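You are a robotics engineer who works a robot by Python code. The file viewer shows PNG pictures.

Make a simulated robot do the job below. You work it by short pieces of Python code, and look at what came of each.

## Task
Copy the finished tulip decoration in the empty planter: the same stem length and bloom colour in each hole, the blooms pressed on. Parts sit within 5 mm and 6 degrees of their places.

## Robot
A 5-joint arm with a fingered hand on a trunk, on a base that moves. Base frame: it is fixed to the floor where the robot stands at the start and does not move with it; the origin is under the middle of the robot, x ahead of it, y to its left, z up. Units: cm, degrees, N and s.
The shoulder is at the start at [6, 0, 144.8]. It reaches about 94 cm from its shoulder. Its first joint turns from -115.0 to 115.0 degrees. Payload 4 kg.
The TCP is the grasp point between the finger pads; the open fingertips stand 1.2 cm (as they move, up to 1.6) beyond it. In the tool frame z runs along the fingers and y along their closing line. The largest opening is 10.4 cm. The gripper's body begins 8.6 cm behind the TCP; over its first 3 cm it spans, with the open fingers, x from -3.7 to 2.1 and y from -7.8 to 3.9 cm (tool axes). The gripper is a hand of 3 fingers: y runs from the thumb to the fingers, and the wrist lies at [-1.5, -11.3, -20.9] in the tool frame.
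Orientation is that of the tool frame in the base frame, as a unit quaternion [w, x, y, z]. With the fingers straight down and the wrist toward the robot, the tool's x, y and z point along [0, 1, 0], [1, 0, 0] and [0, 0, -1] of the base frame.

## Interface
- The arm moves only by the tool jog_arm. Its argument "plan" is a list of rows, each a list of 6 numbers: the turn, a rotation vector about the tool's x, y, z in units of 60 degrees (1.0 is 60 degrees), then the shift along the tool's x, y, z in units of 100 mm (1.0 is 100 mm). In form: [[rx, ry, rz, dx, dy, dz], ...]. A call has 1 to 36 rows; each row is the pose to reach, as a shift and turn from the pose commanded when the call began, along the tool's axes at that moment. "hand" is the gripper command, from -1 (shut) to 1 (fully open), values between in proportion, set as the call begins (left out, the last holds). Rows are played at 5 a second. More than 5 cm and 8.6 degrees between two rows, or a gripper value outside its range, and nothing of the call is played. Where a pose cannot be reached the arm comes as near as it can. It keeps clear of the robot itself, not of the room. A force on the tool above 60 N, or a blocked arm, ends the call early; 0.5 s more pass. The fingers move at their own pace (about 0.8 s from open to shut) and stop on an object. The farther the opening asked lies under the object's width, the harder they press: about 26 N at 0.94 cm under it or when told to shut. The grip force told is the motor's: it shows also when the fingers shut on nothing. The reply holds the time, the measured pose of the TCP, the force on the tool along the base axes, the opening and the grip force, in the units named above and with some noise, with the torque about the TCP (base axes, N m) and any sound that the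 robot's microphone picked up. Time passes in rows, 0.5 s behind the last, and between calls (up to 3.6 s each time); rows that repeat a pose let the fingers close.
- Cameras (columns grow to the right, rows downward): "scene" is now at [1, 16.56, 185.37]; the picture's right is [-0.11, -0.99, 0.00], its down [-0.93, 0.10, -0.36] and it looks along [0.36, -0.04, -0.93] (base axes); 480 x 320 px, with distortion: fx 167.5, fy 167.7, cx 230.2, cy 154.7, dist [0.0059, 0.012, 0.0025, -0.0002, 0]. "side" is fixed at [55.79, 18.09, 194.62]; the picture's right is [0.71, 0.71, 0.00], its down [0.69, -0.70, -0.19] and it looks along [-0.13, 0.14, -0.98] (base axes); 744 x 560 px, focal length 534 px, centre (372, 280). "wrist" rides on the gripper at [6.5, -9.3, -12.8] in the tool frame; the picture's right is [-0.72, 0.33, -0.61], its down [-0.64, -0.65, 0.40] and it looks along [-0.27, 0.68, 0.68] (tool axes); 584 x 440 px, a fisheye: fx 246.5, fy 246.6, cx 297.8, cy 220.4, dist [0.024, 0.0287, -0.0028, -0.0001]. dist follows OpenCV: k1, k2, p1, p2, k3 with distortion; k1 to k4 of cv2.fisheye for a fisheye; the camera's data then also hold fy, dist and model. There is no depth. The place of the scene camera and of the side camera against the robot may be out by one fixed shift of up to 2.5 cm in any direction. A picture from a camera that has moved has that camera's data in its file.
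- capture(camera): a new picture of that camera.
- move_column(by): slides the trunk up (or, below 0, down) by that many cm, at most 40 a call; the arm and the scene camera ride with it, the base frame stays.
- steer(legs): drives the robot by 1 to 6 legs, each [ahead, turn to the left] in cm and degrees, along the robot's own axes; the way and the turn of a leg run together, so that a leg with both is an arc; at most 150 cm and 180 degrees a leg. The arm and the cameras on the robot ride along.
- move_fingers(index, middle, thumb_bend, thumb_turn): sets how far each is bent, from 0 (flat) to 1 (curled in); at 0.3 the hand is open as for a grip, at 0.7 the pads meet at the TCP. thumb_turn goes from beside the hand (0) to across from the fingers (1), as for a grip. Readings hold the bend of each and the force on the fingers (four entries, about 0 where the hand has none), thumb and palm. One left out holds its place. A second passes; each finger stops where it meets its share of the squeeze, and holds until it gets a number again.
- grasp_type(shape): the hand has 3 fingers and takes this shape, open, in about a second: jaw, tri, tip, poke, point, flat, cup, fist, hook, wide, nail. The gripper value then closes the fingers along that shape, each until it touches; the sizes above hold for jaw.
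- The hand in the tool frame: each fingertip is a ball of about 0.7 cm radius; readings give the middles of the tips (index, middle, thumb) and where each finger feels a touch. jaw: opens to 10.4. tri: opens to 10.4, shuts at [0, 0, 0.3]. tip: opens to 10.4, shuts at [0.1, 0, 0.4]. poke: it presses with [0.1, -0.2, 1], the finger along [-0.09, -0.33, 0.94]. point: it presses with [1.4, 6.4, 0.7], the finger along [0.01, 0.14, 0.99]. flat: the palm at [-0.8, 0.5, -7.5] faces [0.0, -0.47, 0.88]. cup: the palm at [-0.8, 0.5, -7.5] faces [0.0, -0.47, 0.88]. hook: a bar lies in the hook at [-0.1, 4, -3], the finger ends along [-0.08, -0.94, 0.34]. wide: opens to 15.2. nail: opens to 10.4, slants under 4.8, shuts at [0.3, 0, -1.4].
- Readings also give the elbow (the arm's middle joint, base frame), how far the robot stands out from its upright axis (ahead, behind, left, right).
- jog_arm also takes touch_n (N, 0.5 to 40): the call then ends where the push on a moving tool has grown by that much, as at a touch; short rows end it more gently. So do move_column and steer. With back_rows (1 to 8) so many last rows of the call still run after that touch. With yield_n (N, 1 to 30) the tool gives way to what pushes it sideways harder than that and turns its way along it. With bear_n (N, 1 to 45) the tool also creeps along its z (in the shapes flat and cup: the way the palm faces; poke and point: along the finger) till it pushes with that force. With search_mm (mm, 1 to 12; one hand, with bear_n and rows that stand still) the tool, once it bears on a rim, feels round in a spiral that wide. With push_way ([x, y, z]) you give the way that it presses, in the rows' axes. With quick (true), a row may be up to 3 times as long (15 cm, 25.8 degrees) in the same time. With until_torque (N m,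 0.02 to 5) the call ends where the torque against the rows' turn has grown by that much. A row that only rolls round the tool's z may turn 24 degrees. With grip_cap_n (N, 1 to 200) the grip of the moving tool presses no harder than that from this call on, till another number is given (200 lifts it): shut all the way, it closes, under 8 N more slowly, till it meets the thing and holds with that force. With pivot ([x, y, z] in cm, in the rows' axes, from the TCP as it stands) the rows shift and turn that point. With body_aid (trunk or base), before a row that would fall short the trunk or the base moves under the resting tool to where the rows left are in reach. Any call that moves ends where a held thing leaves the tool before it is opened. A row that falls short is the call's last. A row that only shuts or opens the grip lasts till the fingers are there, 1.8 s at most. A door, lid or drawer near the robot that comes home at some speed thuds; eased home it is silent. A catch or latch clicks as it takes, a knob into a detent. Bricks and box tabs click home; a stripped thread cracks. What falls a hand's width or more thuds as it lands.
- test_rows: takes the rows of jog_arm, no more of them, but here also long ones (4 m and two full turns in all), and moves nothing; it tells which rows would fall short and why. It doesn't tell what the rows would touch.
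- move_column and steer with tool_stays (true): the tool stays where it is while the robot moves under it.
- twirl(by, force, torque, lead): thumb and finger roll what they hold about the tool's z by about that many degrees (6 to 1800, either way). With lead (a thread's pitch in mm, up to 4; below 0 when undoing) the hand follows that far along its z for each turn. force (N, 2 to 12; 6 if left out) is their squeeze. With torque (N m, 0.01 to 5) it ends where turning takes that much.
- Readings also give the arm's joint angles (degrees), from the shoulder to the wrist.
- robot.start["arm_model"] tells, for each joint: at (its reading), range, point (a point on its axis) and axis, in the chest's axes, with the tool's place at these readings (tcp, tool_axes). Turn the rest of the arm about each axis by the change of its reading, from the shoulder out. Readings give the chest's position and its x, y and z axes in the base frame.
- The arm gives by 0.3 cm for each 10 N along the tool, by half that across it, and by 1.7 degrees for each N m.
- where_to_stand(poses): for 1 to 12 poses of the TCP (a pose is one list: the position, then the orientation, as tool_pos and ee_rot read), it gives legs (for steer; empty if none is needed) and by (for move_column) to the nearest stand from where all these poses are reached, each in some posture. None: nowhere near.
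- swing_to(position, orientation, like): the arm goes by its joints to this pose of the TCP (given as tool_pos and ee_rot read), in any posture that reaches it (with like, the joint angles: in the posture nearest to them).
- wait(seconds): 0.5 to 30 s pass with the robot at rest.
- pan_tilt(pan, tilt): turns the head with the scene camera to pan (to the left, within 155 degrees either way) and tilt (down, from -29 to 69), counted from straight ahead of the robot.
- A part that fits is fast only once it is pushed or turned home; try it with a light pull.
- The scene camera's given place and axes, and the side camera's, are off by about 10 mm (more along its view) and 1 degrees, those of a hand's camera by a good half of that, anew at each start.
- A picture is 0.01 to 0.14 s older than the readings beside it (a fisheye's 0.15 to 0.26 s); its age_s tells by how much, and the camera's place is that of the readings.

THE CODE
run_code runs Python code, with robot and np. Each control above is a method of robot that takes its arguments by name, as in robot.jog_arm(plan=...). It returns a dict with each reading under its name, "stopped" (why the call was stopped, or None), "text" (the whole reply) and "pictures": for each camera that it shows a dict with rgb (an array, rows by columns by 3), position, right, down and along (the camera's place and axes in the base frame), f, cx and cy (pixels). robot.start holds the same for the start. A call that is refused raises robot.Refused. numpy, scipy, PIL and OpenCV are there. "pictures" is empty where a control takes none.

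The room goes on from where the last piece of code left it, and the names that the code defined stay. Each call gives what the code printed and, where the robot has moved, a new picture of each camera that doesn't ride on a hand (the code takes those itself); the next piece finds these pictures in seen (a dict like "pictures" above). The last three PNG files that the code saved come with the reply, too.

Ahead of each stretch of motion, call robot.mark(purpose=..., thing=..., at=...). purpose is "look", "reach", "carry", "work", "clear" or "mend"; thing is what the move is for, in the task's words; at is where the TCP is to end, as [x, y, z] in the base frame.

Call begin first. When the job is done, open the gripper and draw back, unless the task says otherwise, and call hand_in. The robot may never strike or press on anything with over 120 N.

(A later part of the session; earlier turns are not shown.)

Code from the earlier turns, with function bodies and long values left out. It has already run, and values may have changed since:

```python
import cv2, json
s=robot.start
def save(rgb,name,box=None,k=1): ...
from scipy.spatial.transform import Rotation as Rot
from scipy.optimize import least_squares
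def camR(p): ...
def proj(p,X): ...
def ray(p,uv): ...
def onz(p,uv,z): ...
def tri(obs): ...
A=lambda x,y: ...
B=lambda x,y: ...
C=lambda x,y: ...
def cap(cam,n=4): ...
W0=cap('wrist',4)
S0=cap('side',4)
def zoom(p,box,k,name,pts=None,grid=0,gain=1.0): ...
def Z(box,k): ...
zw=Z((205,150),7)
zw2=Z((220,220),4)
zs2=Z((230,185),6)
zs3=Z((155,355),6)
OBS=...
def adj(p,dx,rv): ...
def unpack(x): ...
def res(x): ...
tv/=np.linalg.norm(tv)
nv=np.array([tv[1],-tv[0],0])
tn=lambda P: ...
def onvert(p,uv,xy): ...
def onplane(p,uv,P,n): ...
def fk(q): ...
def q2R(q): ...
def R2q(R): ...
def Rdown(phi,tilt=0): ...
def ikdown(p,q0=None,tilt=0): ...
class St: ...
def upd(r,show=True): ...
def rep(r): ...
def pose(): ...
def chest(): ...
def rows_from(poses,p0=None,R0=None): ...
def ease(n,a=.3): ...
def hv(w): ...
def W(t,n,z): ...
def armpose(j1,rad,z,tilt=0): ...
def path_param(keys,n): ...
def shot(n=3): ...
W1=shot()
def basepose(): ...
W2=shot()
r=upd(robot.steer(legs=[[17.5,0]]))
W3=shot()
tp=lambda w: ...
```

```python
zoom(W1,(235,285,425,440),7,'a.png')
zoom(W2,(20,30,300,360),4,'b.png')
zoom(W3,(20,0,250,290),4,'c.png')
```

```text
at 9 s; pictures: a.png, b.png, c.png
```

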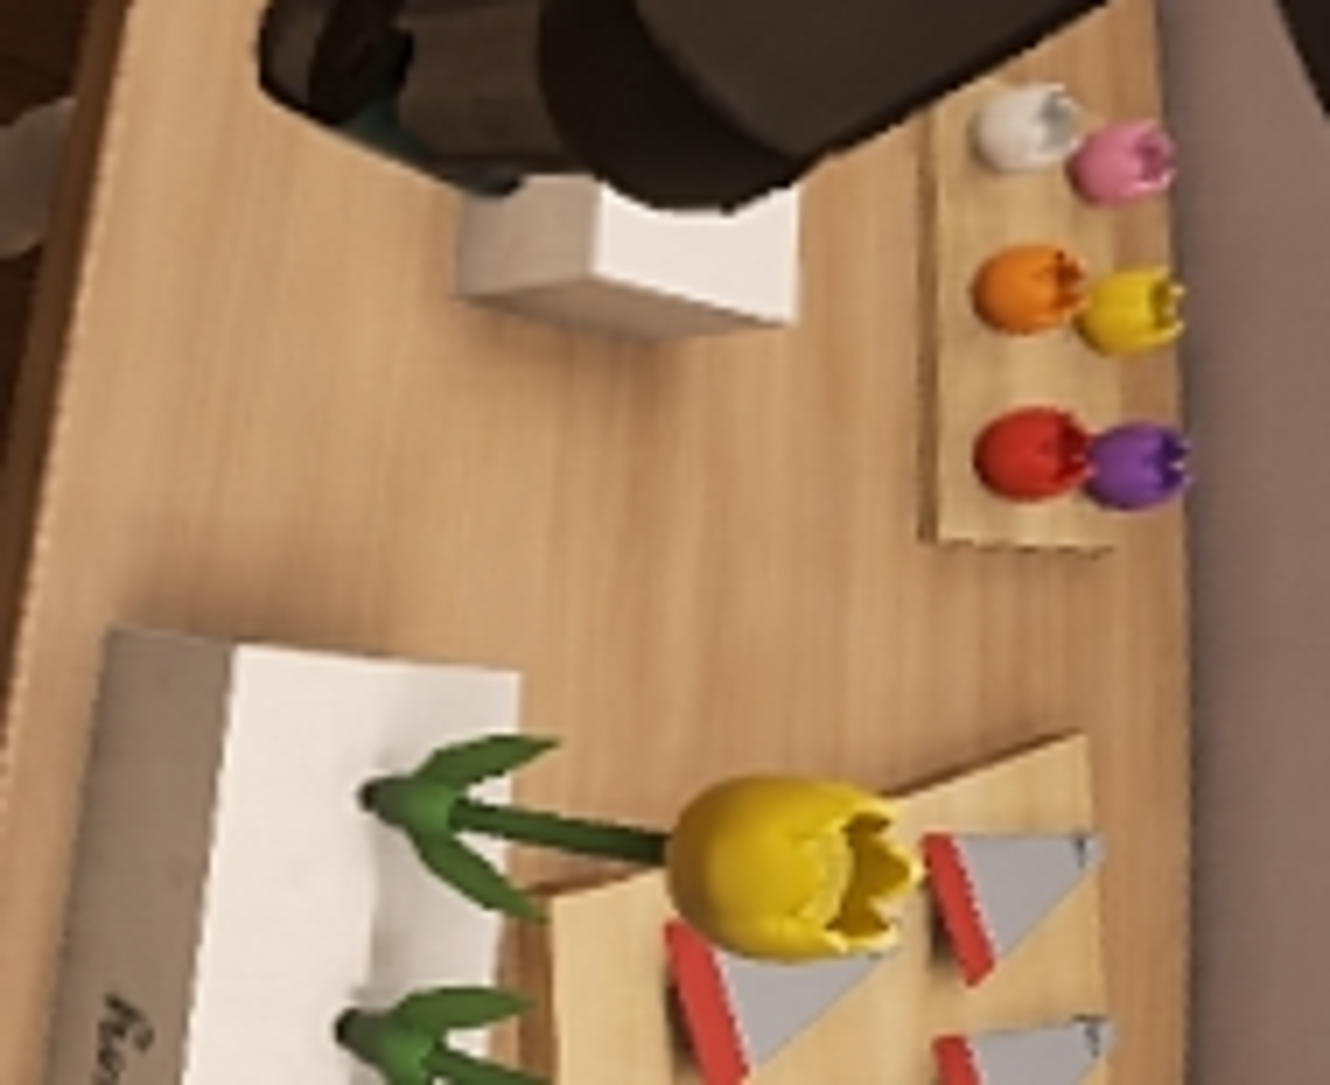

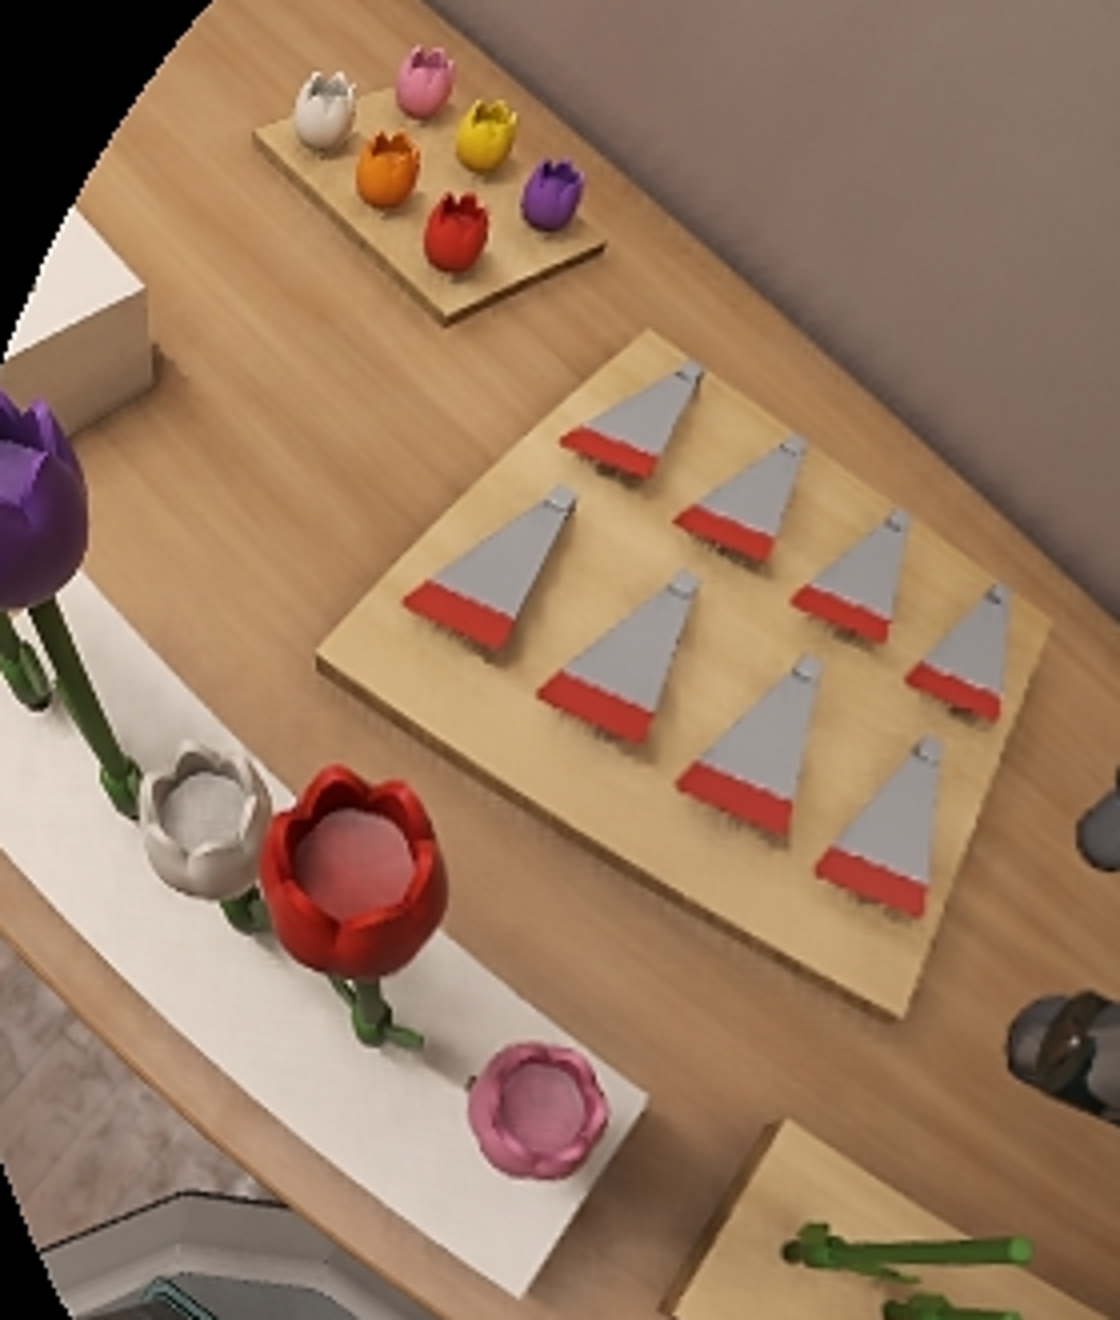

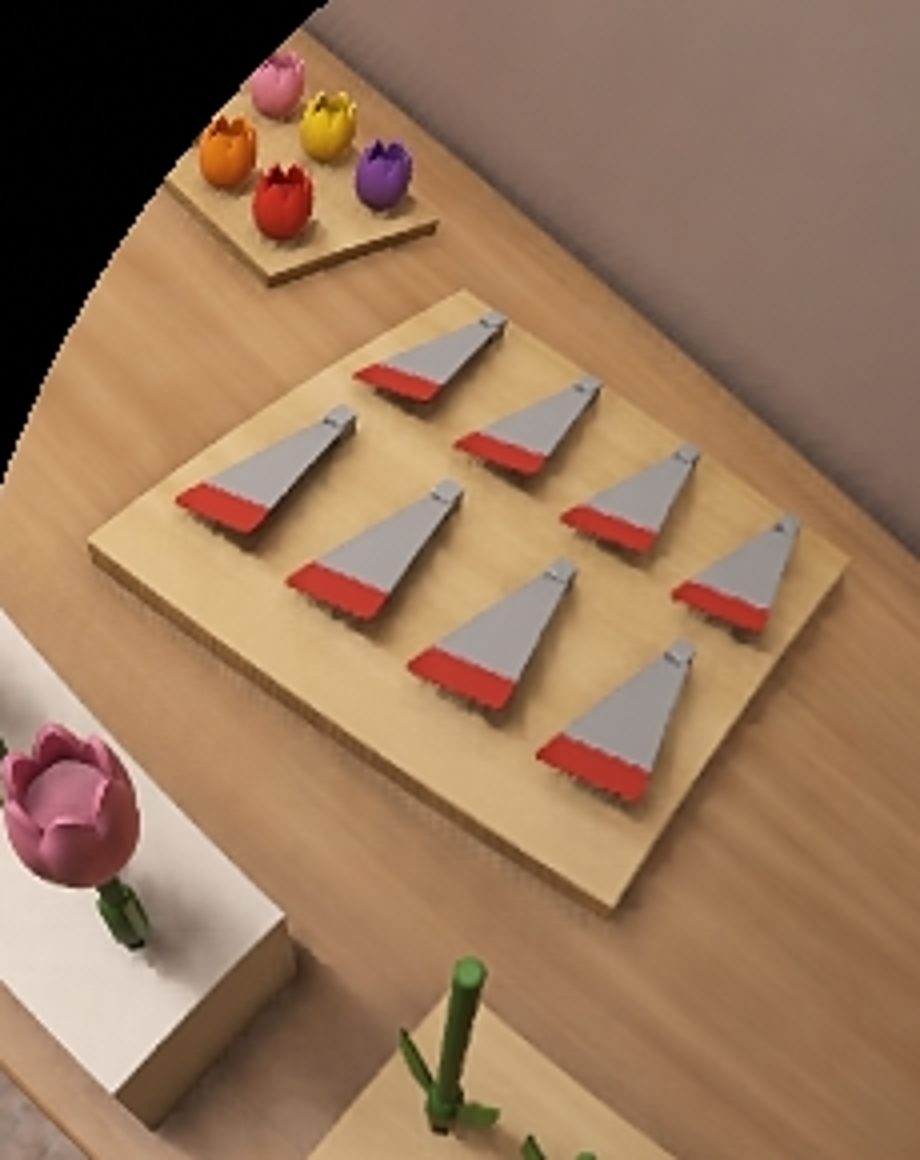

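```python
zoom(S0,(300,255,510,475),5,'a.png')
zoom(S0,(460,172,575,300),8,'b.png')
zoom(W2,(75,30,180,118),10,'c.png')
```

```text
at 9 s; pictures: a.png, b.png, c.png
```

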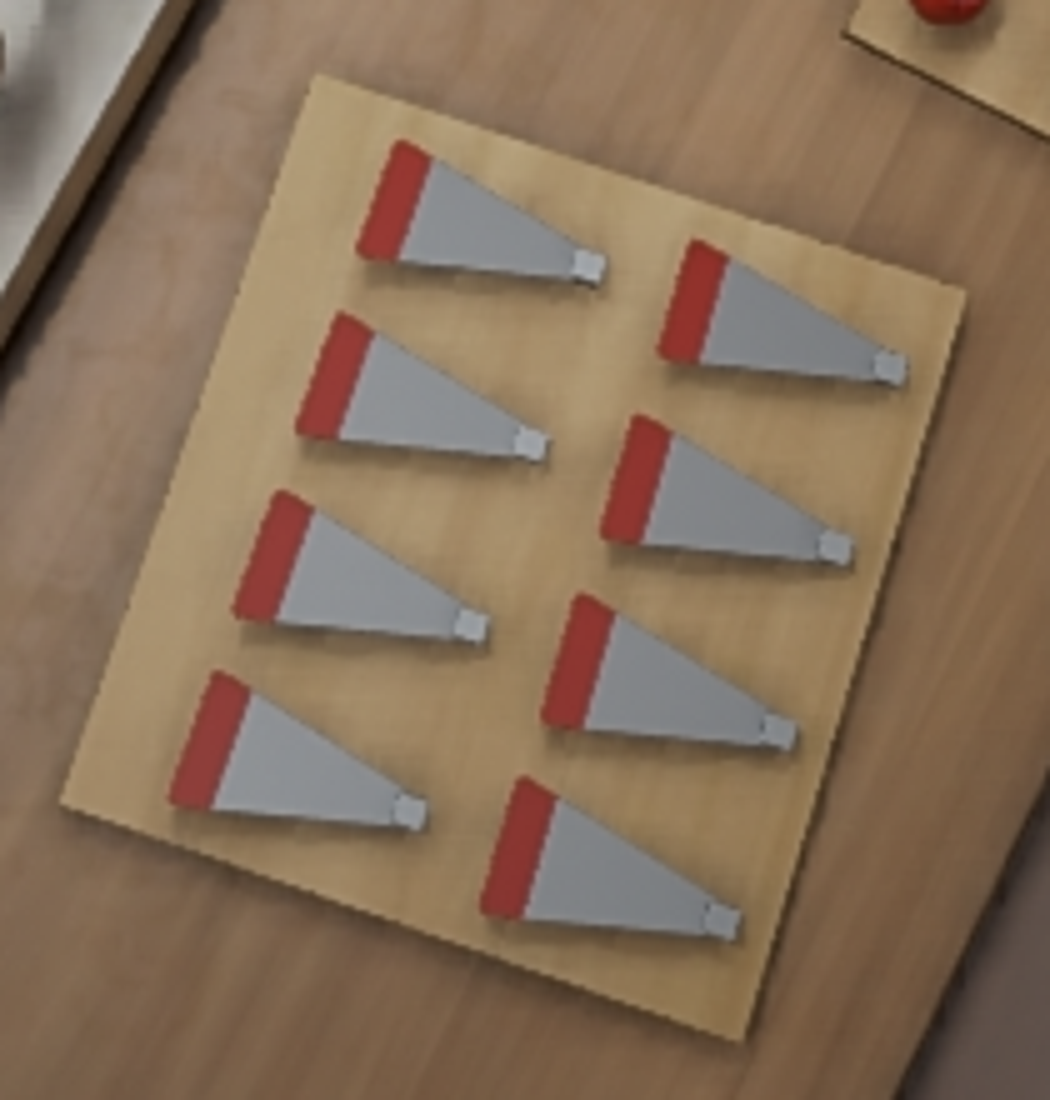

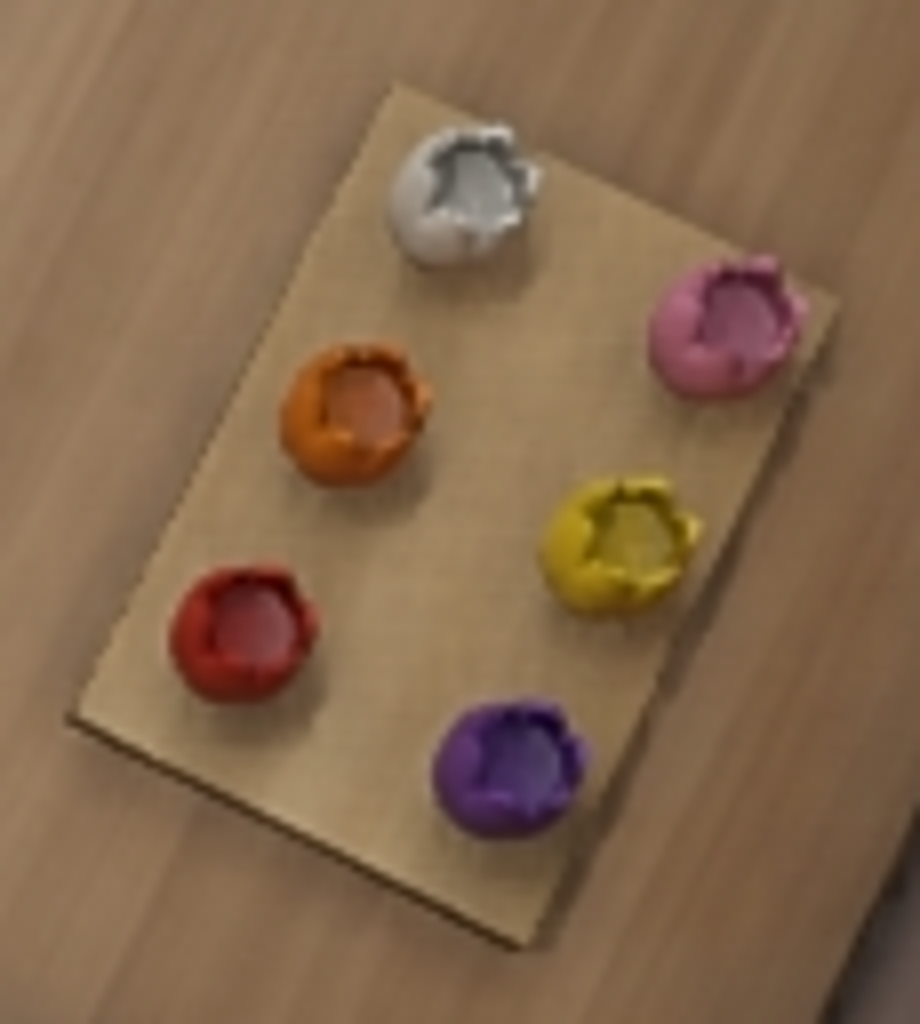

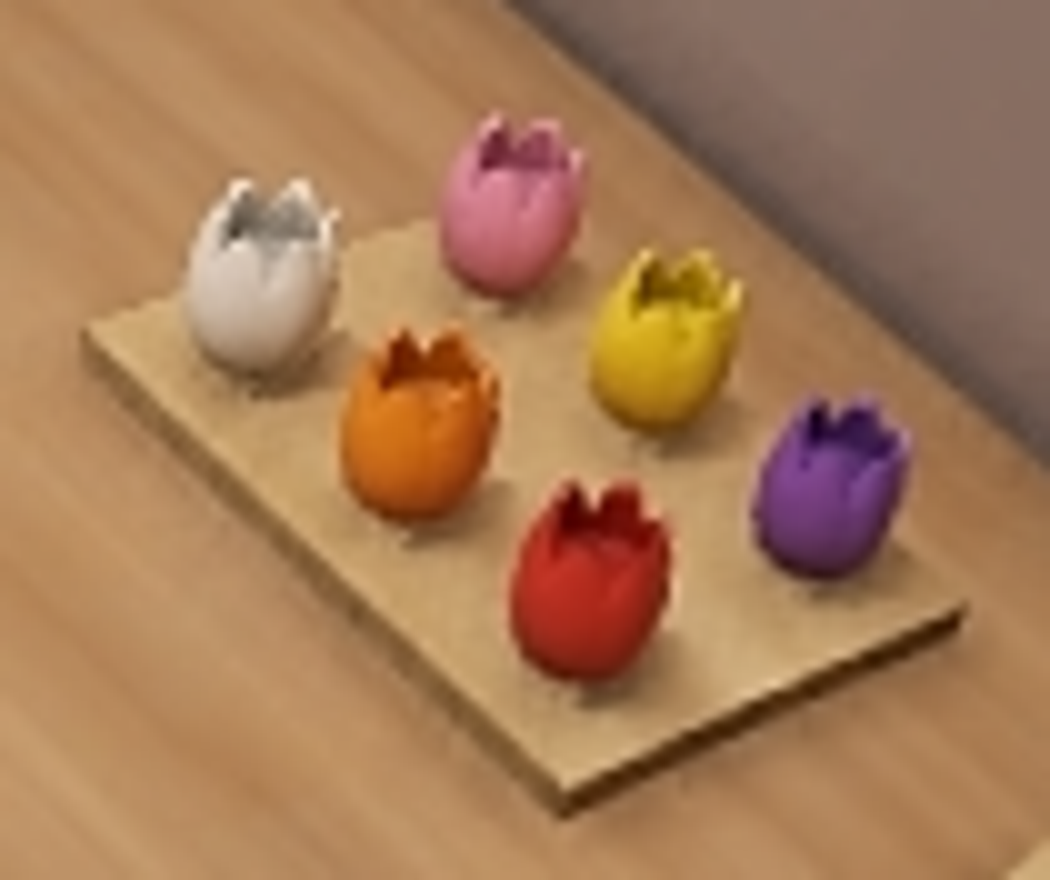

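```python
W0['tcp']=np.array(s['tool_pos']);W0['R']=q2R(s['ee_rot']);W0['tips']=np.array(s['fingertips'])
U,_,Vt=np.linalg.svd(sum(camR(w)@w['R'] for w in(W0,W1,W2,W3)));RM=U@Vt   # rows: camera axes in tool frame
CM=np.array([6.45,-9.23,-12.9])
def ortho(M): U,_,Vt=np.linalg.svd(M);return U@Vt
def toolpose(w):
    R=ortho(camR(w)).T@RM;return w['position']-R@CM,R
a3=Z((85,225),6);b2=Z((175,295),6);a1=Z((235,285),7);c2=Z((20,30),4);c3=Z((20,0),4);sb=Z((300,255),5);stt=Z((460,172),8);t2=Z((75,30),10)
VW={'w0':W0,'w1':W1,'w2':W2,'w3':W3}
O={}
for k in ['h1','h2','h3','h4','h5','pFL','pBL','pFR','pBR','pFRb','pBRb']: O[k]={'w0':OBS[k]['w'],'s':OBS[k]['s']}
O['pFR']['w1']=a1(594,272);O['pBR']['w1']=a1(796,325);O['pFRb']['w1']=a1(458,295);O['pBR']['w2']=c2(146,285)
O['mFL']={'w0':zw2(146,293),'w1':a1(234,645)}
O['mBL']={'w1':a1(521,674),'s':zs2(729,218)}
O['mFR']={'w2':c2(521,1297),'w3':c3(114,1093),'s':zs2(71,869)}
O['mBR']={'w2':c2(648,1098),'w3':c3(285,914),'s':zs2(300,993)}
O['bFL']={'w1':a1(552,900),'w2':c2(317,653),'w3':c3(88,542),'s':sb(315,74)}
O['bBL']={'w1':a1(1085,737),'w2':c2(649,329),'w3':c3(465,289),'s':sb(967,292)}
O['bFR']={'w2':c2(905,1014),'w3':c3(613,904),'s':sb(60,803)}
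O['bBR']={'w2':c2(1051,623),'w3':c3(849,563),'s':sb(745,1041)}
O['tFR']={'w1':a1(938,539),'w2':t2(564,793),'w3':c3(271,275),'s':stt(72,709)}
O['tBR']={'w1':a1(1112,548),'w2':t2(968,600),'w3':c3(438,220),'s':stt(527,939)}
O['tFL']={'w2':t2(80,328),'s':stt(396,80),'w0':zw(633,607)}
O['rFL']={'w2':b2(78,380),'w3':a3(65,402),'s':zs3(531,46)}
O['rBL']={'w2':b2(252,87),'s':zs3(779,181)}
O['rFR']={'w2':b2(812,733),'w3':a3(922,965),'s':zs3(108,785)}
O['rBR']={'w2':b2(897,476),'w3':a3(1056,682),'s':zs3(362,933)}
for i,(u2,u3,us) in enumerate(zip([(599,285),(588,392),(852,485),(887,546),(1234,617)],[(316,108),(490,398),(757,528),(893,674),(1284,788)],[(477,208),(453,355),(326,528),(274,672),(86,897)])):
    O['s%d'%(i+1)]={'w2':b2(*u2),'w3':a3(*u3),'s':zs3(*us)}
zf=Z((255,185),8)
TIPOBS=[(W3['tips'][0],zf(340,433)),(W3['tips'][1],zf(467,532)),(W3['tips'][2],zf(215,835)),(W0['tips'][0],zw(753,415)),(W0['tips'][1],zw(842,502))]
def wcam(w,he,d=np.zeros(6)):
    p,R=toolpose(w);R=Rot.from_rotvec(d[3:]).as_matrix()@R;p=p+d[:3]
    q=dict(w);q['position']=p+R@(CM+he[:3]);M=RM@Rot.from_rotvec(he[3:6]).as_matrix().T@R.T
    q['right'],q['down'],q['along']=M;q['T']=(p,R);return q
def tcam(he):
    q=dict(W0);q['position']=CM+he[:3];q['right'],q['down'],q['along']=RM@Rot.from_rotvec(he[3:6]).as_matrix().T;return q
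def bundle(O,VW,tipw=1.5,verbose=True):
    nm=list(O);vs=list(VW);nv_=len(vs)
    def un(x):
        cs={v:wcam(VW[v],x[:6],x[12+6*i:18+6*i]) for i,v in enumerate(vs)};cs['s']=adj(S0,x[6:9],x[9:12])
        return cs,dict(zip(nm,x[12+6*nv_:].reshape(-1,3)))
    cs0,_=un(np.zeros(12+6*nv_+3*len(nm)))
    X0=np.array([tri([(cs0[c],uv) for c,uv in O[k].items()])[0] for k in nm])
    def res(x):
        cs,D=un(x);r=[]
        for c in cs:
            ks=[k for k in nm if c in O[k]]
            if ks: r+=list(((proj(cs[c],[D[k] for k in ks])-np.array([O[k][c] for k in ks]))/.35).ravel())
        tc=tcam(x[:6])
        for P,uv in TIPOBS: r+=list((proj(tc,P)[0]-uv)/tipw)
        r+=list(x[0:3]/.5)+list(x[3:6]/np.radians(.6))+list(x[6:9]/1.5)+list(x[9:12]/np.radians(1))
        for i in range(nv_): r+=list(x[12+6*i:15+6*i]/.04)+list(x[15+6*i:18+6*i]/np.radians(.06))
        for grp in (['h1','h2','h3','h4','h5','pFL','pBL','pFR','pBR','mFL','mBL','mFR','mBR'],['bFL','bBL','bFR','bBR'],['rFL','rBL','rFR','rBR'],['tFR','tBR','tFL']):
            zt=np.mean([D[k][2] for k in grp]);r+=[(D[k][2]-zt)/.03 for k in grp]
        return np.array(r)
    o=least_squares(res,np.r_[np.zeros(12+6*nv_),X0.ravel()],loss='soft_l1',f_scale=2)
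    cs,D=un(o.x);sg=np.sqrt(np.diag(np.linalg.inv(o.jac.T@o.jac)))
    print('cost',o.cost,'n',len(o.fun),'he',o.x[:3],np.degrees(o.x[3:6]),'sig',sg[:3],np.degrees(sg[3:6]),'side',o.x[6:9],np.degrees(o.x[9:12]))
    print('tips res',[np.round(proj(tcam(o.x[:6]),P)[0]-uv,1) for P,uv in TIPOBS])
    if verbose:
        for i,v in enumerate(vs): print(v,o.x[12+6*i:15+6*i],np.degrees(o.x[15+6*i:18+6*i]))
        for k in nm: print(k,tn(D[k]),{c:tuple(float(a) for a in np.round(proj(cs[c],D[k])[0]-uv,1)) for c,uv in O[k].items()})
    return o.x[:6],cs,D
_=bundle(O,VW,tipw=100,verbose=False)
HE,CS,D=bundle(O,VW)
```

```text
cost 61.63764201538534 n 244 he [ 0.221 -1.423  0.25 ] [-0.349 -0.12  -0.027] sig [0.187 0.164 0.274] [0.114 0.08  0.218] side [-1.328  0.08  -2.813] [-0.333 -0.893 -0.306]
tips res [array([ 6. , -7.2]), array([ 5.8, -6.5]), array([ 8.9, -7. ]), array([ 4.2, -5.5]), array([ 4.6, -5.4])]
cost 66.74230772449336 n 244 he [ 0.266 -1.06  -0.408] [-0.208 -0.11  -0.07 ] sig [0.077 0.097 0.093] [0.104 0.079 0.134] side [-0.736  0.289 -1.899] [-0.321 -0.756 -0.241]
tips res [array([ 0.2, -0.9]), array([ 0. , -0.5]), array([ 2.3, -0.7]), array([-0.9,  0.3]), array([-0.5,  0.2])]
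w0 [0.008 0.01  0.01 ] [ 0.014 -0.002 -0.047]
w1 [ 0.013 -0.022  0.003] [-0.006 -0.034 -0.029]
w2 [-0.069  0.186 -0.051] [0.031 0.101 0.329]
w3 [ 0.036 -0.101  0.034] [ 0.016 -0.067 -0.05 ]
h1 [43.978 45.399 83.064] {'w0': (0.2, 0.2), 's': (-0.0, -0.3)}
h2 [49.898 45.452 83.066] {'w0': (0.0, -0.0), 's': (-0.0, -0.0)}
h3 [55.907 45.428 83.068] {'w0': (0.0, 0.2), 's': (-0.0, -0.1)}
h4 [61.931 45.478 83.065] {'w0': (0.1, 0.1), 's': (-0.0, -0.1)}
h5 [67.921 45.476 83.062] {'w0': (0.3, 0.2), 's': (-0.1, -0.2)}
pFL [71.445 41.088 83.063] {'w0': (0.1, -0.1), 's': (-0.1, -0.0)}
pBL [71.362 50.111 83.07 ] {'w0': (-0.2, -0.1), 's': (0.1, 0.1)}
pFR [40.503 40.937 83.058] {'w0': (0.1, -0.2), 's': (-0.0, -0.2), 'w1': (-0.0, 0.3)}
pBR [40.43  50.012 83.066] {'w0': (0.2, -0.0), 's': (0.2, -0.2), 'w1': (0.2, -0.0), 'w2': (-0.1, 0.5)}
pFRb [40.486 41.008 76.512] {'w0': (0.0, 0.0), 's': (0.1, -0.1), 'w1': (-0.1, 0.1)}
pBRb [40.575 49.96  76.465] {'w0': (-0.2, -0.4), 's': (-0.0, 0.5)}
mFL [28.647 30.451 83.064] {'w0': (-0.3, -0.1), 'w1': (0.3, 0.3)}
mBL [28.752 39.395 83.08 ] {'w1': (-0.4, -0.3), 's': (0.1, 0.5)}
mFR [-2.069 30.474 83.075] {'w2': (-0.4, 0.0), 'w3': (0.2, 0.2), 's': (0.2, 0.2)}
mBR [-2.028 39.34  83.066] {'w2': (0.1, -0.4), 'w3': (0.1, 0.2), 's': (-0.3, -0.3)}
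bFL [21.472 45.899 77.993] {'w1': (-0.4, -0.1), 'w2': (-0.1, 0.0), 'w3': (0.2, -0.8), 's': (-0.3, 0.3)}
bBL [26.325 75.375 78.003] {'w1': (-0.1, -0.2), 'w2': (-0.0, 0.1), 'w3': (0.1, 0.1), 's': (0.1, 0.0)}
bFR [-10.744  51.249  78.007] {'w2': (-0.4, 0.3), 'w3': (0.4, 0.3), 's': (0.6, -0.1)}
bBR [-5.999 80.552 77.978] {'w2': (0.1, -0.5), 'w3': (0.6, -0.5), 's': (-0.7, -0.1)}
tFR [34.486 65.64  77.271] {'w1': (0.1, 0.1), 'w2': (-0.1, -0.2), 'w3': (-0.4, 0.0), 's': (0.1, 0.3)}
tBR [34.609 79.519 77.271] {'w1': (1.2, 0.2), 'w2': (-0.8, 0.5), 'w3': (-0.1, -0.1), 's': (0.2, 0.1)}
tFL [55.374 65.678 77.276] {'w2': (-0.0, -0.1), 's': (0.0, -0.1), 'w0': (-0.1, 0.5)}
rFL [-8.034 33.223 79.13 ] {'w2': (0.2, 0.1), 'w3': (-0.3, -0.2), 's': (-0.2, 0.2)}
rBL [-8.033 43.163 79.136] {'w2': (-0.2, -0.3), 's': (-0.3, 0.2)}
rFR [-35.896  33.18   79.142] {'w2': (-0.2, -0.1), 'w3': (-0.1, 0.2), 's': (0.2, 0.2)}
rBR [-35.977  43.064  79.137] {'w2': (-0.1, 0.0), 'w3': (-0.2, -0.3), 's': (-0.2, 0.2)}
s1 [-11.163  38.101  97.177] {'w2': (-0.0, -0.1), 'w3': (0.2, 0.0), 's': (-0.1, -0.4)}
s2 [-16.528  38.11   89.196] {'w2': (-0.1, 0.1), 'w3': (0.2, -0.0), 's': (-0.0, -0.1)}
s3 [-21.932  38.126  93.195] {'w2': (0.1, -0.0), 'w3': (-0.1, 0.1), 's': (0.1, -0.0)}
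s4 [-27.304  38.103  89.172] {'w2': (0.0, -0.1), 'w3': (0.1, 0.1), 's': (0.1, -0.1)}
s5 [-32.75   38.112  97.041] {'w2': (0.0, -0.0), 'w3': (0.1, 0.2), 's': (0.2, -0.1)}
at 9 s; pictures: none, as the robot has not moved
```

```python
W3b=shot(4)
print(tn(W3b['position']),tn(W3['position']),W3b['all_pos'],W3['all_pos'],W2['all_pos'],W3b['age_s'])
print(np.degrees(Rot.from_matrix(ortho(camR(W3b)).T@ortho(camR(W3))).as_rotvec()))
g=lambda w,b:cv2.cvtColor(w['rgb'],cv2.COLOR_RGB2GRAY)[b[1]:b[3],b[0]:b[2]].astype(np.float32)
for b in [(90,230,260,390),(40,60,240,230),(270,160,400,320)]:
    Mx=np.eye(2,3,dtype=np.float32);print(cv2.findTransformECC(g(W3,b),g(W3b,b),Mx,cv2.MOTION_TRANSLATION)[1][:,2])
```

```text
[-15.403  31.475 120.86 ] [-15.403  31.475 120.86 ] [[ 34.57  -5.73 120.86]
 [ 34.57  -5.73 120.86]
 [ 34.57  -5.73 120.86]
 [ 34.57  -5.73 120.86]] [[ 34.57  -5.73 120.86]
 [ 34.57  -5.73 120.86]
 [ 34.57  -5.73 120.86]] [[ 29.57  10.89 120.9 ]
 [ 29.57  10.89 120.9 ]
 [ 29.57  10.89 120.9 ]] 0.227
[ 0.  0. -0.]
[-0.002 -0.001]
[0.001 0.001]
[-0.002 -0.   ]
at 9 s; pictures: none, as the robot has not moved
```

```python
W0['stand']=0;W1['stand']=0;W2['stand']=1;W3['stand']=2
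W0['r']={k:v for k,v in s.items() if k not in('pictures','arm_model')}
def bundle(O,VW,tipw=1.5,verbose=True,he0=None):
    nm=list(O);vs=list(VW);nv_=len(vs);sts=sorted({VW[v]['stand'] for v in vs}-{0});ns=len(sts);i0=12+6*nv_;i1=i0+3*ns
    def un(x):
        cs={}
        for i,v in enumerate(vs):
            d=x[12+6*i:18+6*i].copy();w=VW[v]
            if w['stand']:
                b=x[i0+3*sts.index(w['stand']):][:3];arm=w['tcp']-np.array(w['r']['chest position'])
                d[:3]+=np.r_[b[:2],0]+np.cross([0,0,b[2]],arm);d[5]+=b[2]
            cs[v]=wcam(w,x[:6],d)
        cs['s']=adj(S0,x[6:9],x[9:12])
        return cs,dict(zip(nm,x[i1:].reshape(-1,3)))
    x0=np.zeros(i1+3*len(nm));x0[6:12]=np.r_[-.3,.6,-1.5,np.radians([-.33,-.8,-.2])]
    cs0,_=un(x0)
    x0[i1:]=np.array([tri([(cs0[c],uv) for c,uv in O[k].items()])[0] for k in nm]).ravel()
    def res(x):
        cs,D=un(x);r=[]
        for c in cs:
            ks=[k for k in nm if c in O[k]]
            if ks: r+=list(((proj(cs[c],[D[k] for k in ks])-np.array([O[k][c] for k in ks]))/.3).ravel())
        tc=tcam(x[:6])
        for P,uv in TIPOBS: r+=list((proj(tc,P)[0]-uv)/tipw)
        r+=list(x[0:3]/.5)+list(x[3:6]/np.radians(.6))+list(x[6:9]/1.5)+list(x[9:12]/np.radians(1))
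        for i in range(nv_): r+=list(x[12+6*i:15+6*i]/.03)+list(x[15+6*i:18+6*i]/np.radians(.05))
        for i in range(ns): r+=list(x[i0+3*i:i0+3*i+2]/.3)+[x[i0+3*i+2]/np.radians(.4)]
        for grp in (['h1','h2','h3','h4','h5','pFL','pBL','pFR','pBR','mFL','mBL','mFR','mBR'],['bFL','bBL','bFR','bBR'],['rFL','rBL','rFR','rBR'],['tFR','tBR','tFL']):
            zt=np.mean([D[k][2] for k in grp]);r+=[(D[k][2]-zt)/.03 for k in grp]
        return np.array(r)
    o=least_squares(res,x0,loss='soft_l1',f_scale=2,x_scale='jac')
    cs,D=un(o.x);sg=np.sqrt(np.diag(np.linalg.inv(o.jac.T@o.jac)))
    print('cost',o.cost,'n',len(o.fun),'he',o.x[:3],np.degrees(o.x[3:6]),'sig',sg[:3],np.degrees(sg[3:6]),'side',o.x[6:9],np.degrees(o.x[9:12]))
    print('tips res',[np.round(proj(tcam(o.x[:6]),P)[0]-uv,1) for P,uv in TIPOBS])
    for i in range(ns): print('stand',sts[i],tn(np.r_[o.x[i0+3*i:i0+3*i+2],0])[:2],np.degrees(o.x[i0+3*i+2]))
    if verbose:
        for i,v in enumerate(vs): print(v,o.x[12+6*i:15+6*i],np.degrees(o.x[15+6*i:18+6*i]))
        for k in nm: print(k,tn(D[k]),{c:tuple(float(a) for a in np.round(proj(cs[c],D[k])[0]-uv,1)) for c,uv in O[k].items()})
    return o.x[:6],cs,D
_=bundle(O,VW,tipw=100,verbose=False)
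HE,CS,D=bundle(O,VW)
```

```text
cost 53.67841004497446 n 250 he [ 0.106 -1.087 -0.068] [-0.235 -0.093  0.088] sig [0.254 0.163 0.297] [0.105 0.072 0.314] side [-0.548  0.338 -2.192] [-0.395 -0.714 -0.276]
tips res [array([ 1.2, -4.3]), array([ 1.3, -3.7]), array([ 3.4, -3.6]), array([ 0.1, -3.1]), array([ 0.6, -3. ])]
stand 1 [ 0.009 -0.003] 0.4575192397090005
stand 2 [-0.114  0.073] 0.03857795443858012
cost 55.64031237598459 n 250 he [ 0.226 -0.956 -0.346] [-0.175 -0.085 -0.026] sig [0.084 0.113 0.113] [0.093 0.072 0.201] side [-0.386  0.537 -1.84 ] [-0.402 -0.646 -0.143]
tips res [array([-0.1, -0.8]), array([-0.1, -0.3]), array([ 1.9, -0.1]), array([-1.1,  0.3]), array([-0.5,  0.2])]
stand 1 [-0.017 -0.053] 0.47250109292590403
stand 2 [-0.172  0.062] 0.056458867054154156
w0 [-0.012  0.008 -0.007] [-0.004  0.018 -0.006]
w1 [ 0.011 -0.006  0.005] [ 0.008 -0.037  0.   ]
w2 [-0.    -0.    -0.027] [-0.029  0.027  0.007]
w3 [ 0.001 -0.001  0.03 ] [ 0.061 -0.025  0.004]
h1 [44.063 45.472 82.973] {'w0': (0.2, 0.2), 's': (-0.0, -0.3)}
h2 [49.983 45.518 82.976] {'w0': (-0.0, 0.0), 's': (0.0, 0.0)}
h3 [55.995 45.486 82.978] {'w0': (0.0, 0.2), 's': (0.0, -0.1)}
h4 [62.022 45.53  82.975] {'w0': (0.0, 0.0), 's': (-0.0, -0.0)}
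h5 [68.015 45.52  82.971] {'w0': (0.2, 0.1), 's': (-0.1, -0.2)}
pFL [71.539 41.124 82.973] {'w0': (0.1, -0.1), 's': (-0.0, 0.0)}
pBL [71.457 50.153 82.98 ] {'w0': (-0.2, -0.1), 's': (0.1, 0.2)}
pFR [40.584 41.008 82.966] {'w0': (0.1, -0.2), 's': (0.0, -0.2), 'w1': (0.0, 0.3)}
pBR [40.513 50.066 82.975] {'w0': (0.2, -0.0), 's': (0.1, -0.2), 'w1': (0.1, -0.1), 'w2': (0.0, 0.4)}
pFRb [40.558 41.063 76.436] {'w0': (0.0, 0.0), 's': (0.1, -0.1), 'w1': (-0.1, 0.1)}
pBRb [40.654 50.028 76.372] {'w0': (-0.2, -0.4), 's': (-0.0, 0.5)}
mFL [28.734 30.535 82.975] {'w0': (-0.4, -0.1), 'w1': (0.4, 0.3)}
mBL [28.822 39.471 82.991] {'w1': (-0.3, -0.2), 's': (0.1, 0.4)}
mFR [-2.069 30.576 82.981] {'w2': (-0.1, 0.1), 'w3': (0.1, 0.1), 's': (0.2, 0.1)}
mBR [-2.015 39.456 82.968] {'w2': (0.3, -0.3), 'w3': (-0.0, 0.1), 's': (-0.3, -0.3)}
bFL [21.546 45.991 77.862] {'w1': (-0.4, -0.1), 'w2': (-0.0, 0.0), 'w3': (0.1, -0.7), 's': (-0.2, 0.3)}
bBL [26.429 75.5   77.874] {'w1': (-0.1, -0.3), 'w2': (0.1, 0.2), 'w3': (-0.0, 0.1), 's': (0.1, -0.0)}
bFR [-10.733  51.403  77.876] {'w2': (-0.3, 0.4), 'w3': (0.4, 0.2), 's': (0.6, -0.1)}
bBR [-5.925 80.747 77.84 ] {'w2': (0.1, -0.3), 'w3': (0.6, -0.7), 's': (-0.7, -0.1)}
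tFR [34.584 65.725 77.164] {'w1': (0.1, -0.0), 'w2': (0.1, -0.2), 'w3': (-0.5, 0.1), 's': (0.0, 0.3)}
tBR [34.708 79.627 77.167] {'w1': (1.3, 0.1), 'w2': (-0.6, 0.6), 'w3': (-0.2, -0.1), 's': (0.2, 0.1)}
tFL [55.481 65.72  77.17 ] {'w2': (0.1, -0.2), 's': (-0.1, -0.1), 'w0': (-0.2, 0.4)}
rFL [-8.044 33.335 78.959] {'w2': (0.3, 0.1), 'w3': (-0.3, -0.3), 's': (-0.1, 0.1)}
rBL [-8.021 43.303 78.968] {'w2': (-0.1, -0.2), 's': (-0.3, 0.2)}
rFR [-35.986  33.332  78.976] {'w2': (-0.3, -0.0), 'w3': (0.0, 0.2), 's': (0.2, 0.2)}
rBR [-36.048  43.243  78.97 ] {'w2': (-0.2, 0.1), 'w3': (-0.1, -0.3), 's': (-0.2, 0.2)}
s1 [-11.191  38.265  96.981] {'w2': (0.0, -0.1), 'w3': (0.1, 0.1), 's': (-0.1, -0.3)}
s2 [-16.572  38.265  89.001] {'w2': (-0.0, 0.1), 'w3': (0.1, -0.0), 's': (0.0, -0.1)}
s3 [-21.997  38.291  93.023] {'w2': (0.1, -0.0), 'w3': (-0.1, 0.1), 's': (0.1, 0.1)}
s4 [-27.375  38.268  89.01 ] {'w2': (0.0, -0.1), 'w3': (0.0, 0.1), 's': (0.1, -0.1)}
s5 [-32.832  38.29   96.912] {'w2': (-0.0, -0.0), 'w3': (0.1, 0.1), 's': (0.1, -0.1)}
at 9 s; pictures: none, as the robot has not moved
```

```python
def campose():
    w=robot.capture(camera='wrist')['pictures']['wrist'];return toolpose(w)
def azim(p):
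    cp,Rc=chest();sh=cp+Rc@np.array([6,-.03,0]);d=(p-sh)[:2]
    return np.arctan2(d[1],d[0])-np.arcsin(1.5/np.linalg.norm(d))
def line(pts,speed=15,n=None,a=.3):
    pts=np.array(pts,float);d=np.r_[0,np.cumsum(np.linalg.norm(np.diff(pts,axis=0),axis=1))]
    if n is None: n=max(2,int(np.ceil(d[-1]/(speed*.2)/(1-a))))
    return [np.array([np.interp(u*d[-1],d,pts[:,i]) for i in range(3)]) for u in ease(n,a)]
def rounded(pts,rad):
    pts=[np.array(p,float) for p in pts];out=[pts[0]]
    rad=[rad]*(len(pts)-2) if np.isscalar(rad) else rad
    for a,b,c,r in zip(pts,pts[1:],pts[2:],rad):
        r1=min(r,np.linalg.norm(b-a)*(.95 if a is pts[0] else .5));r2=min(r,np.linalg.norm(c-b)*(.95 if c is pts[-1] else .5))
        A_=b+(a-b)/np.linalg.norm(a-b)*r1;C_=b+(c-b)/np.linalg.norm(c-b)*r2
        out+=[(1-u)**2*A_+2*u*(1-u)*b+u*u*C_ for u in np.linspace(0,1,12)]
    return out+[pts[-1]]
def plan(way,speed=15,n=None,rad=3,hold=0,p0=None,a=.3,level=True):
    p0,R0=campose() if p0 is None else p0
    P=line(rounded([p0]+list(way),rad),speed,n,a);P+=[P[-1]]*hold
    if level: poses=[(p,Rdown(azim(p))) for p in P]
    else: poses=[(p,Rot.from_rotvec([0,0,azim(p)-azim(p0)]).as_matrix()@R0) for p in P]
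    return rows_from(poses,p0,R0)
def tcp_for(X,off):   # TCP that puts tool point off at X
    p=np.array(X,float)
    for _ in range(4): p=X-Rdown(azim(p))@np.array(off,float)
    return p
def where():
    p,R=campose();print('cam tcp',tn(p),'az %.2f (ideal %.2f)'%(np.degrees(np.arctan2(R[1,1],R[0,1]))-16.665,np.degrees(azim(p))-16.665),'tilt t,n',np.degrees([R[:,2]@tv,R[:,2]@nv]));return p,R
where()
GX=np.array([-.245,.16])
tgt=tcp_for(W(-21.87,38.23,93.02),[*GX,2.0]);print(tn(tgt))
r=upd(robot.jog_arm(plan=plan([tgt],speed=14)))
where()
W4=shot();W4['stand']=2
c4=wcam(W4,HE)
zoom(W4,(170,190,400,400),6,'a.png')
print(proj(c4,W(-21.87,38.23,93.02)))
```

```text
cam tcp [-21.883  40.665 107.947] az -0.13 (ideal -0.07) tilt t,n [-0.041 -0.111]
[-21.626  38.069  95.02 ]
t=10.5 stopped: None | tcp [42.55 -9.75 95.05] tn [-21.543  37.967  95.05 ] az 0.08 z [-0.002  0.004 -1.   ] | F [0.3, -0.4, -0.2] M [0.01, -0.01, -0.01] | w 2.96 0.0
cam tcp [-21.637  38.13   95.036] az 0.07 (ideal 0.41) tilt t,n [ 0.271 -0.025]
[[283.967 270.164]]
at 10 s; pictures: scene, side, a.png
```

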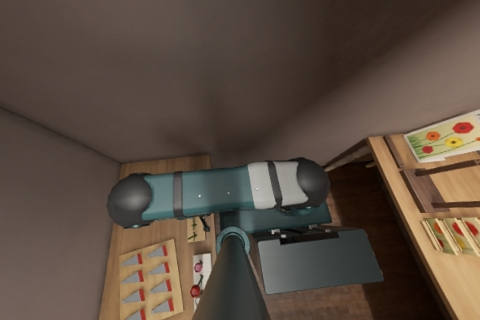

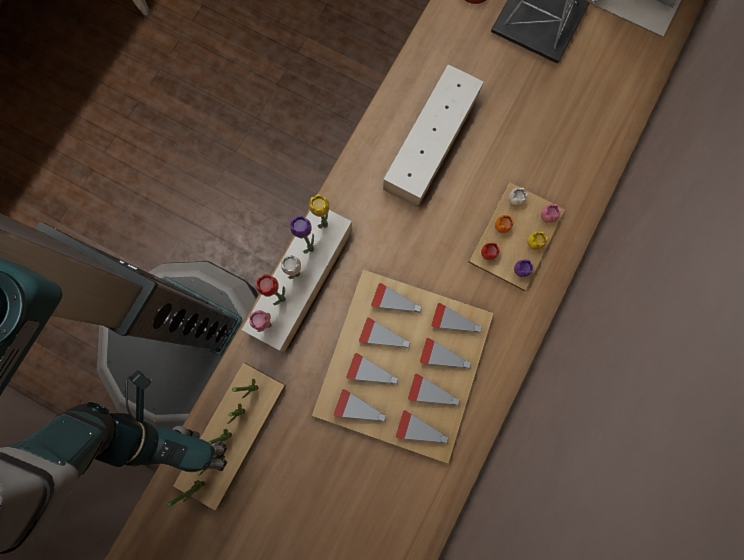

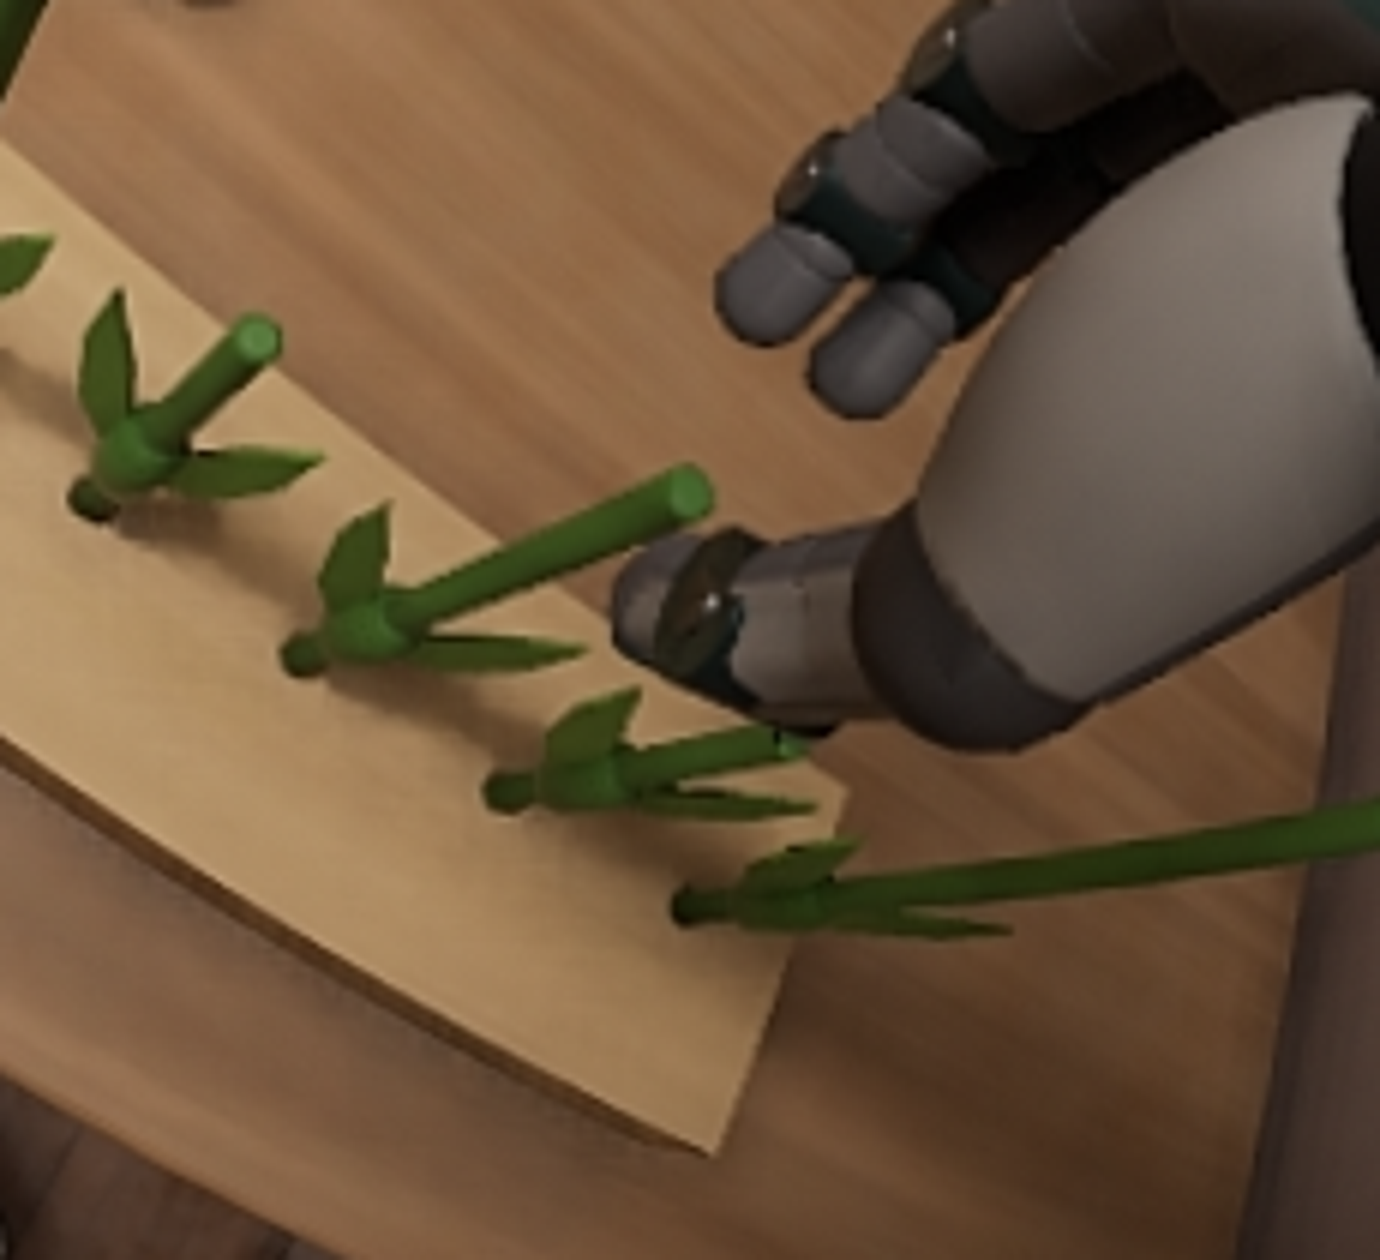

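```python
a4=Z((170,190),6);VW['w4']=W4
O['s2']['w4']=a4(259,339);O['s3']['w4']=a4(690,491);O['rFR']['w4']=a4(716,1153);O['rBR']['w4']=a4(848,791)
for i,(u2,u3,u4) in enumerate(zip([(259,289),(409,378),(548,454),(678,518),(795,572)],[(270,336),(429,460),(590,575),(749,678),(904,771)],[None,(92,497),(303,656),(506,793),(691,906)])):
    O['b%d'%(i+1)]={'w2':b2(*u2),'w3':a3(*u3)}
    if u4:O['b%d'%(i+1)]['w4']=a4(*u4)
HE,CS,D=bundle(O,VW,verbose=False)
for k in D:
    if k[0] in 'sr' or k in('b1','b2','b3','b4','b5','h1','h5'): print(k,tn(D[k]),{c:tuple(float(a) for a in np.round(proj(CS[c],D[k])[0]-uv,1)) for c,uv in O[k].items()})
p,R=CS['w4']['T'];print('s3 in tool',R.T@(D['s3']-p),R.T@(D['b3']-p))
```

```text
cost 64.29308460450105 n 292 he [ 0.239 -0.99  -0.375] [-0.185 -0.103 -0.07 ] sig [0.083 0.11  0.109] [0.089 0.068 0.199] side [-0.375  0.461 -1.767] [-0.359 -0.665 -0.115]
tips res [array([-0. , -0.7]), array([-0.1, -0.3]), array([ 2. , -0.2]), array([-1.1,  0.4]), array([-0.6,  0.3])]
stand 1 [-0.015 -0.003] 0.4394906581643708
stand 2 [-0.135  0.131] 0.034785833456256056
h1 [44.089 45.488 82.965] {'w0': (0.2, 0.2), 's': (-0.0, -0.3)}
h5 [68.07  45.521 82.963] {'w0': (0.2, 0.1), 's': (-0.1, -0.2)}
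rFL [-8.066 33.369 78.935] {'w2': (0.3, 0.1), 'w3': (-0.4, -0.2), 's': (-0.1, 0.1)}
rBL [-8.04  43.342 78.944] {'w2': (-0.1, -0.2), 's': (-0.3, 0.2)}
rFR [-36.026  33.404  78.955] {'w2': (-0.2, -0.3), 'w3': (-0.1, 0.1), 's': (0.3, 0.2), 'w4': (0.0, 0.2)}
rBR [-36.071  43.305  78.945] {'w2': (-0.2, -0.0), 'w3': (-0.3, -0.3), 's': (-0.2, 0.1), 'w4': (0.2, 0.1)}
s1 [-11.206  38.298  96.997] {'w2': (0.1, -0.1), 'w3': (0.1, 0.1), 's': (-0.0, -0.4)}
s2 [-16.628  38.315  88.969] {'w2': (0.1, 0.0), 'w3': (0.3, 0.2), 's': (0.0, 0.1), 'w4': (-0.3, -0.1)}
s3 [-22.04   38.332  93.   ] {'w2': (0.1, -0.1), 'w3': (-0.1, 0.2), 's': (0.1, 0.1), 'w4': (-0.0, -0.1)}
s4 [-27.411  38.316  89.006] {'w2': (0.0, -0.2), 'w3': (0.0, 0.2), 's': (0.0, -0.1)}
s5 [-32.87   38.338  96.92 ] {'w2': (0.0, -0.1), 'w3': (0.0, 0.2), 's': (0.1, -0.1)}
b1 [-11.228  38.244  79.035] {'w2': (-0.1, 0.2), 'w3': (0.1, -0.2)}
b2 [-16.575  38.247  79.19 ] {'w2': (-0.0, 0.1), 'w3': (0.0, -0.2), 'w4': (0.0, 0.1)}
b3 [-21.978  38.271  79.106] {'w2': (-0.1, 0.1), 'w3': (0.2, 0.0), 'w4': (-0.1, -0.1)}
b4 [-27.331  38.28   79.236] {'w2': (-0.1, 0.3), 'w3': (0.3, 0.2), 'w4': (-0.1, -0.3)}
b5 [-32.739  38.325  79.229] {'w2': (-0.1, 0.2), 'w3': (0.1, -0.1), 'w4': (0.0, -0.0)}
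s3 in tool [-0.344  0.062  2.04 ] [-0.347  0.007 15.934]
at 10 s; pictures: none, as the robot has not moved
```

```python
p,R=campose()
dl=np.array([-0.344,0.062,2.04])-np.array([*GX,-3.5])
tgt=p+R@dl
r=upd(robot.jog_arm(plan=plan([tgt],speed=8)))
where()
W5=shot();W5['stand']=2
r=upd(robot.jog_arm(plan=[[0]*6]*2,hand=-1))
print(r['text'])
W6=shot();W6['stand']=2
zoom(W5,(200,190,380,340),6,'a.png',gain=1.3);zoom(W6,(200,190,380,340),6,'b.png',gain=1.3)
```

```text
t=11.9 stopped: None | tcp [42.58 -9.98 89.58] tn [-21.772  37.929  89.58 ] az 0.58 z [ 0.001 -0.006 -1.   ] | F [-0.1, -0.7, -1.3] M [0.0, 0.0, 0.01] | w 2.96 0.1
cam tcp [-21.729  37.985  89.521] az 0.59 (ideal 0.27) tilt t,n [-0.137 -0.029]
t=13.6 stopped: None | tcp [42.62 -9.99 89.54] tn [-21.793  37.965  89.54 ] az 0.58 z [ 0.004 -0.005 -1.   ] | F [0.0, -1.2, -0.4] M [-0.03, -0.02, -0.02] | w 0.0 25.8
clock: 13.6
tool_pos: [42.62, -9.99, 89.54]
ee_rot: [0.003, 0.593, 0.805, -0.001]
ft_force: [0.0, -1.2, -0.4]
mean force: [-0.16, -0.13, 0.0]
moment: [-0.03, -0.02, -0.02]
grip_width: 0.0
grip_force: 25.8
shape: jaw
bend: [0.72, 0.7, 0.7, 1.0]
finger forces: [0.6, 12.5, 0.0, 0.0, 0.0, 0.0]
fingertips: [[0.57, 0.06, 0.31], [-1.1, 0.58, 0.24], [0.07, -0.38, 0.12]]
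touch: [[0.04, 0.53, -1.03], [-0.67, 0.56, 0.21], -]
joint angles: [-90.1, 82.8, 0.0, 115.5, 0.0, -55.3, -0.5]
elbow: [39.44, -12.47, 145.47]
joints allow a turn about the tool's z of: [0.0, 0.0]
trunk travel left (down, up): [-96.1, 2.9]
robot x, y, heading: [5.15, -16.88, -73.4]
stands out: [28.6, 28.6, 42.7, 32.6]
chest position: [5.22, -16.61, 144.7]
chest axes: [[0.2893, -0.9572, 0.0], [0.9572, 0.2893, -0.0003], [0.0003, 0.0001, 1.0]]
head pan, tilt: [-6.2, 68.8]
at 14 s; pictures: scene, side, a.png, b.png
```

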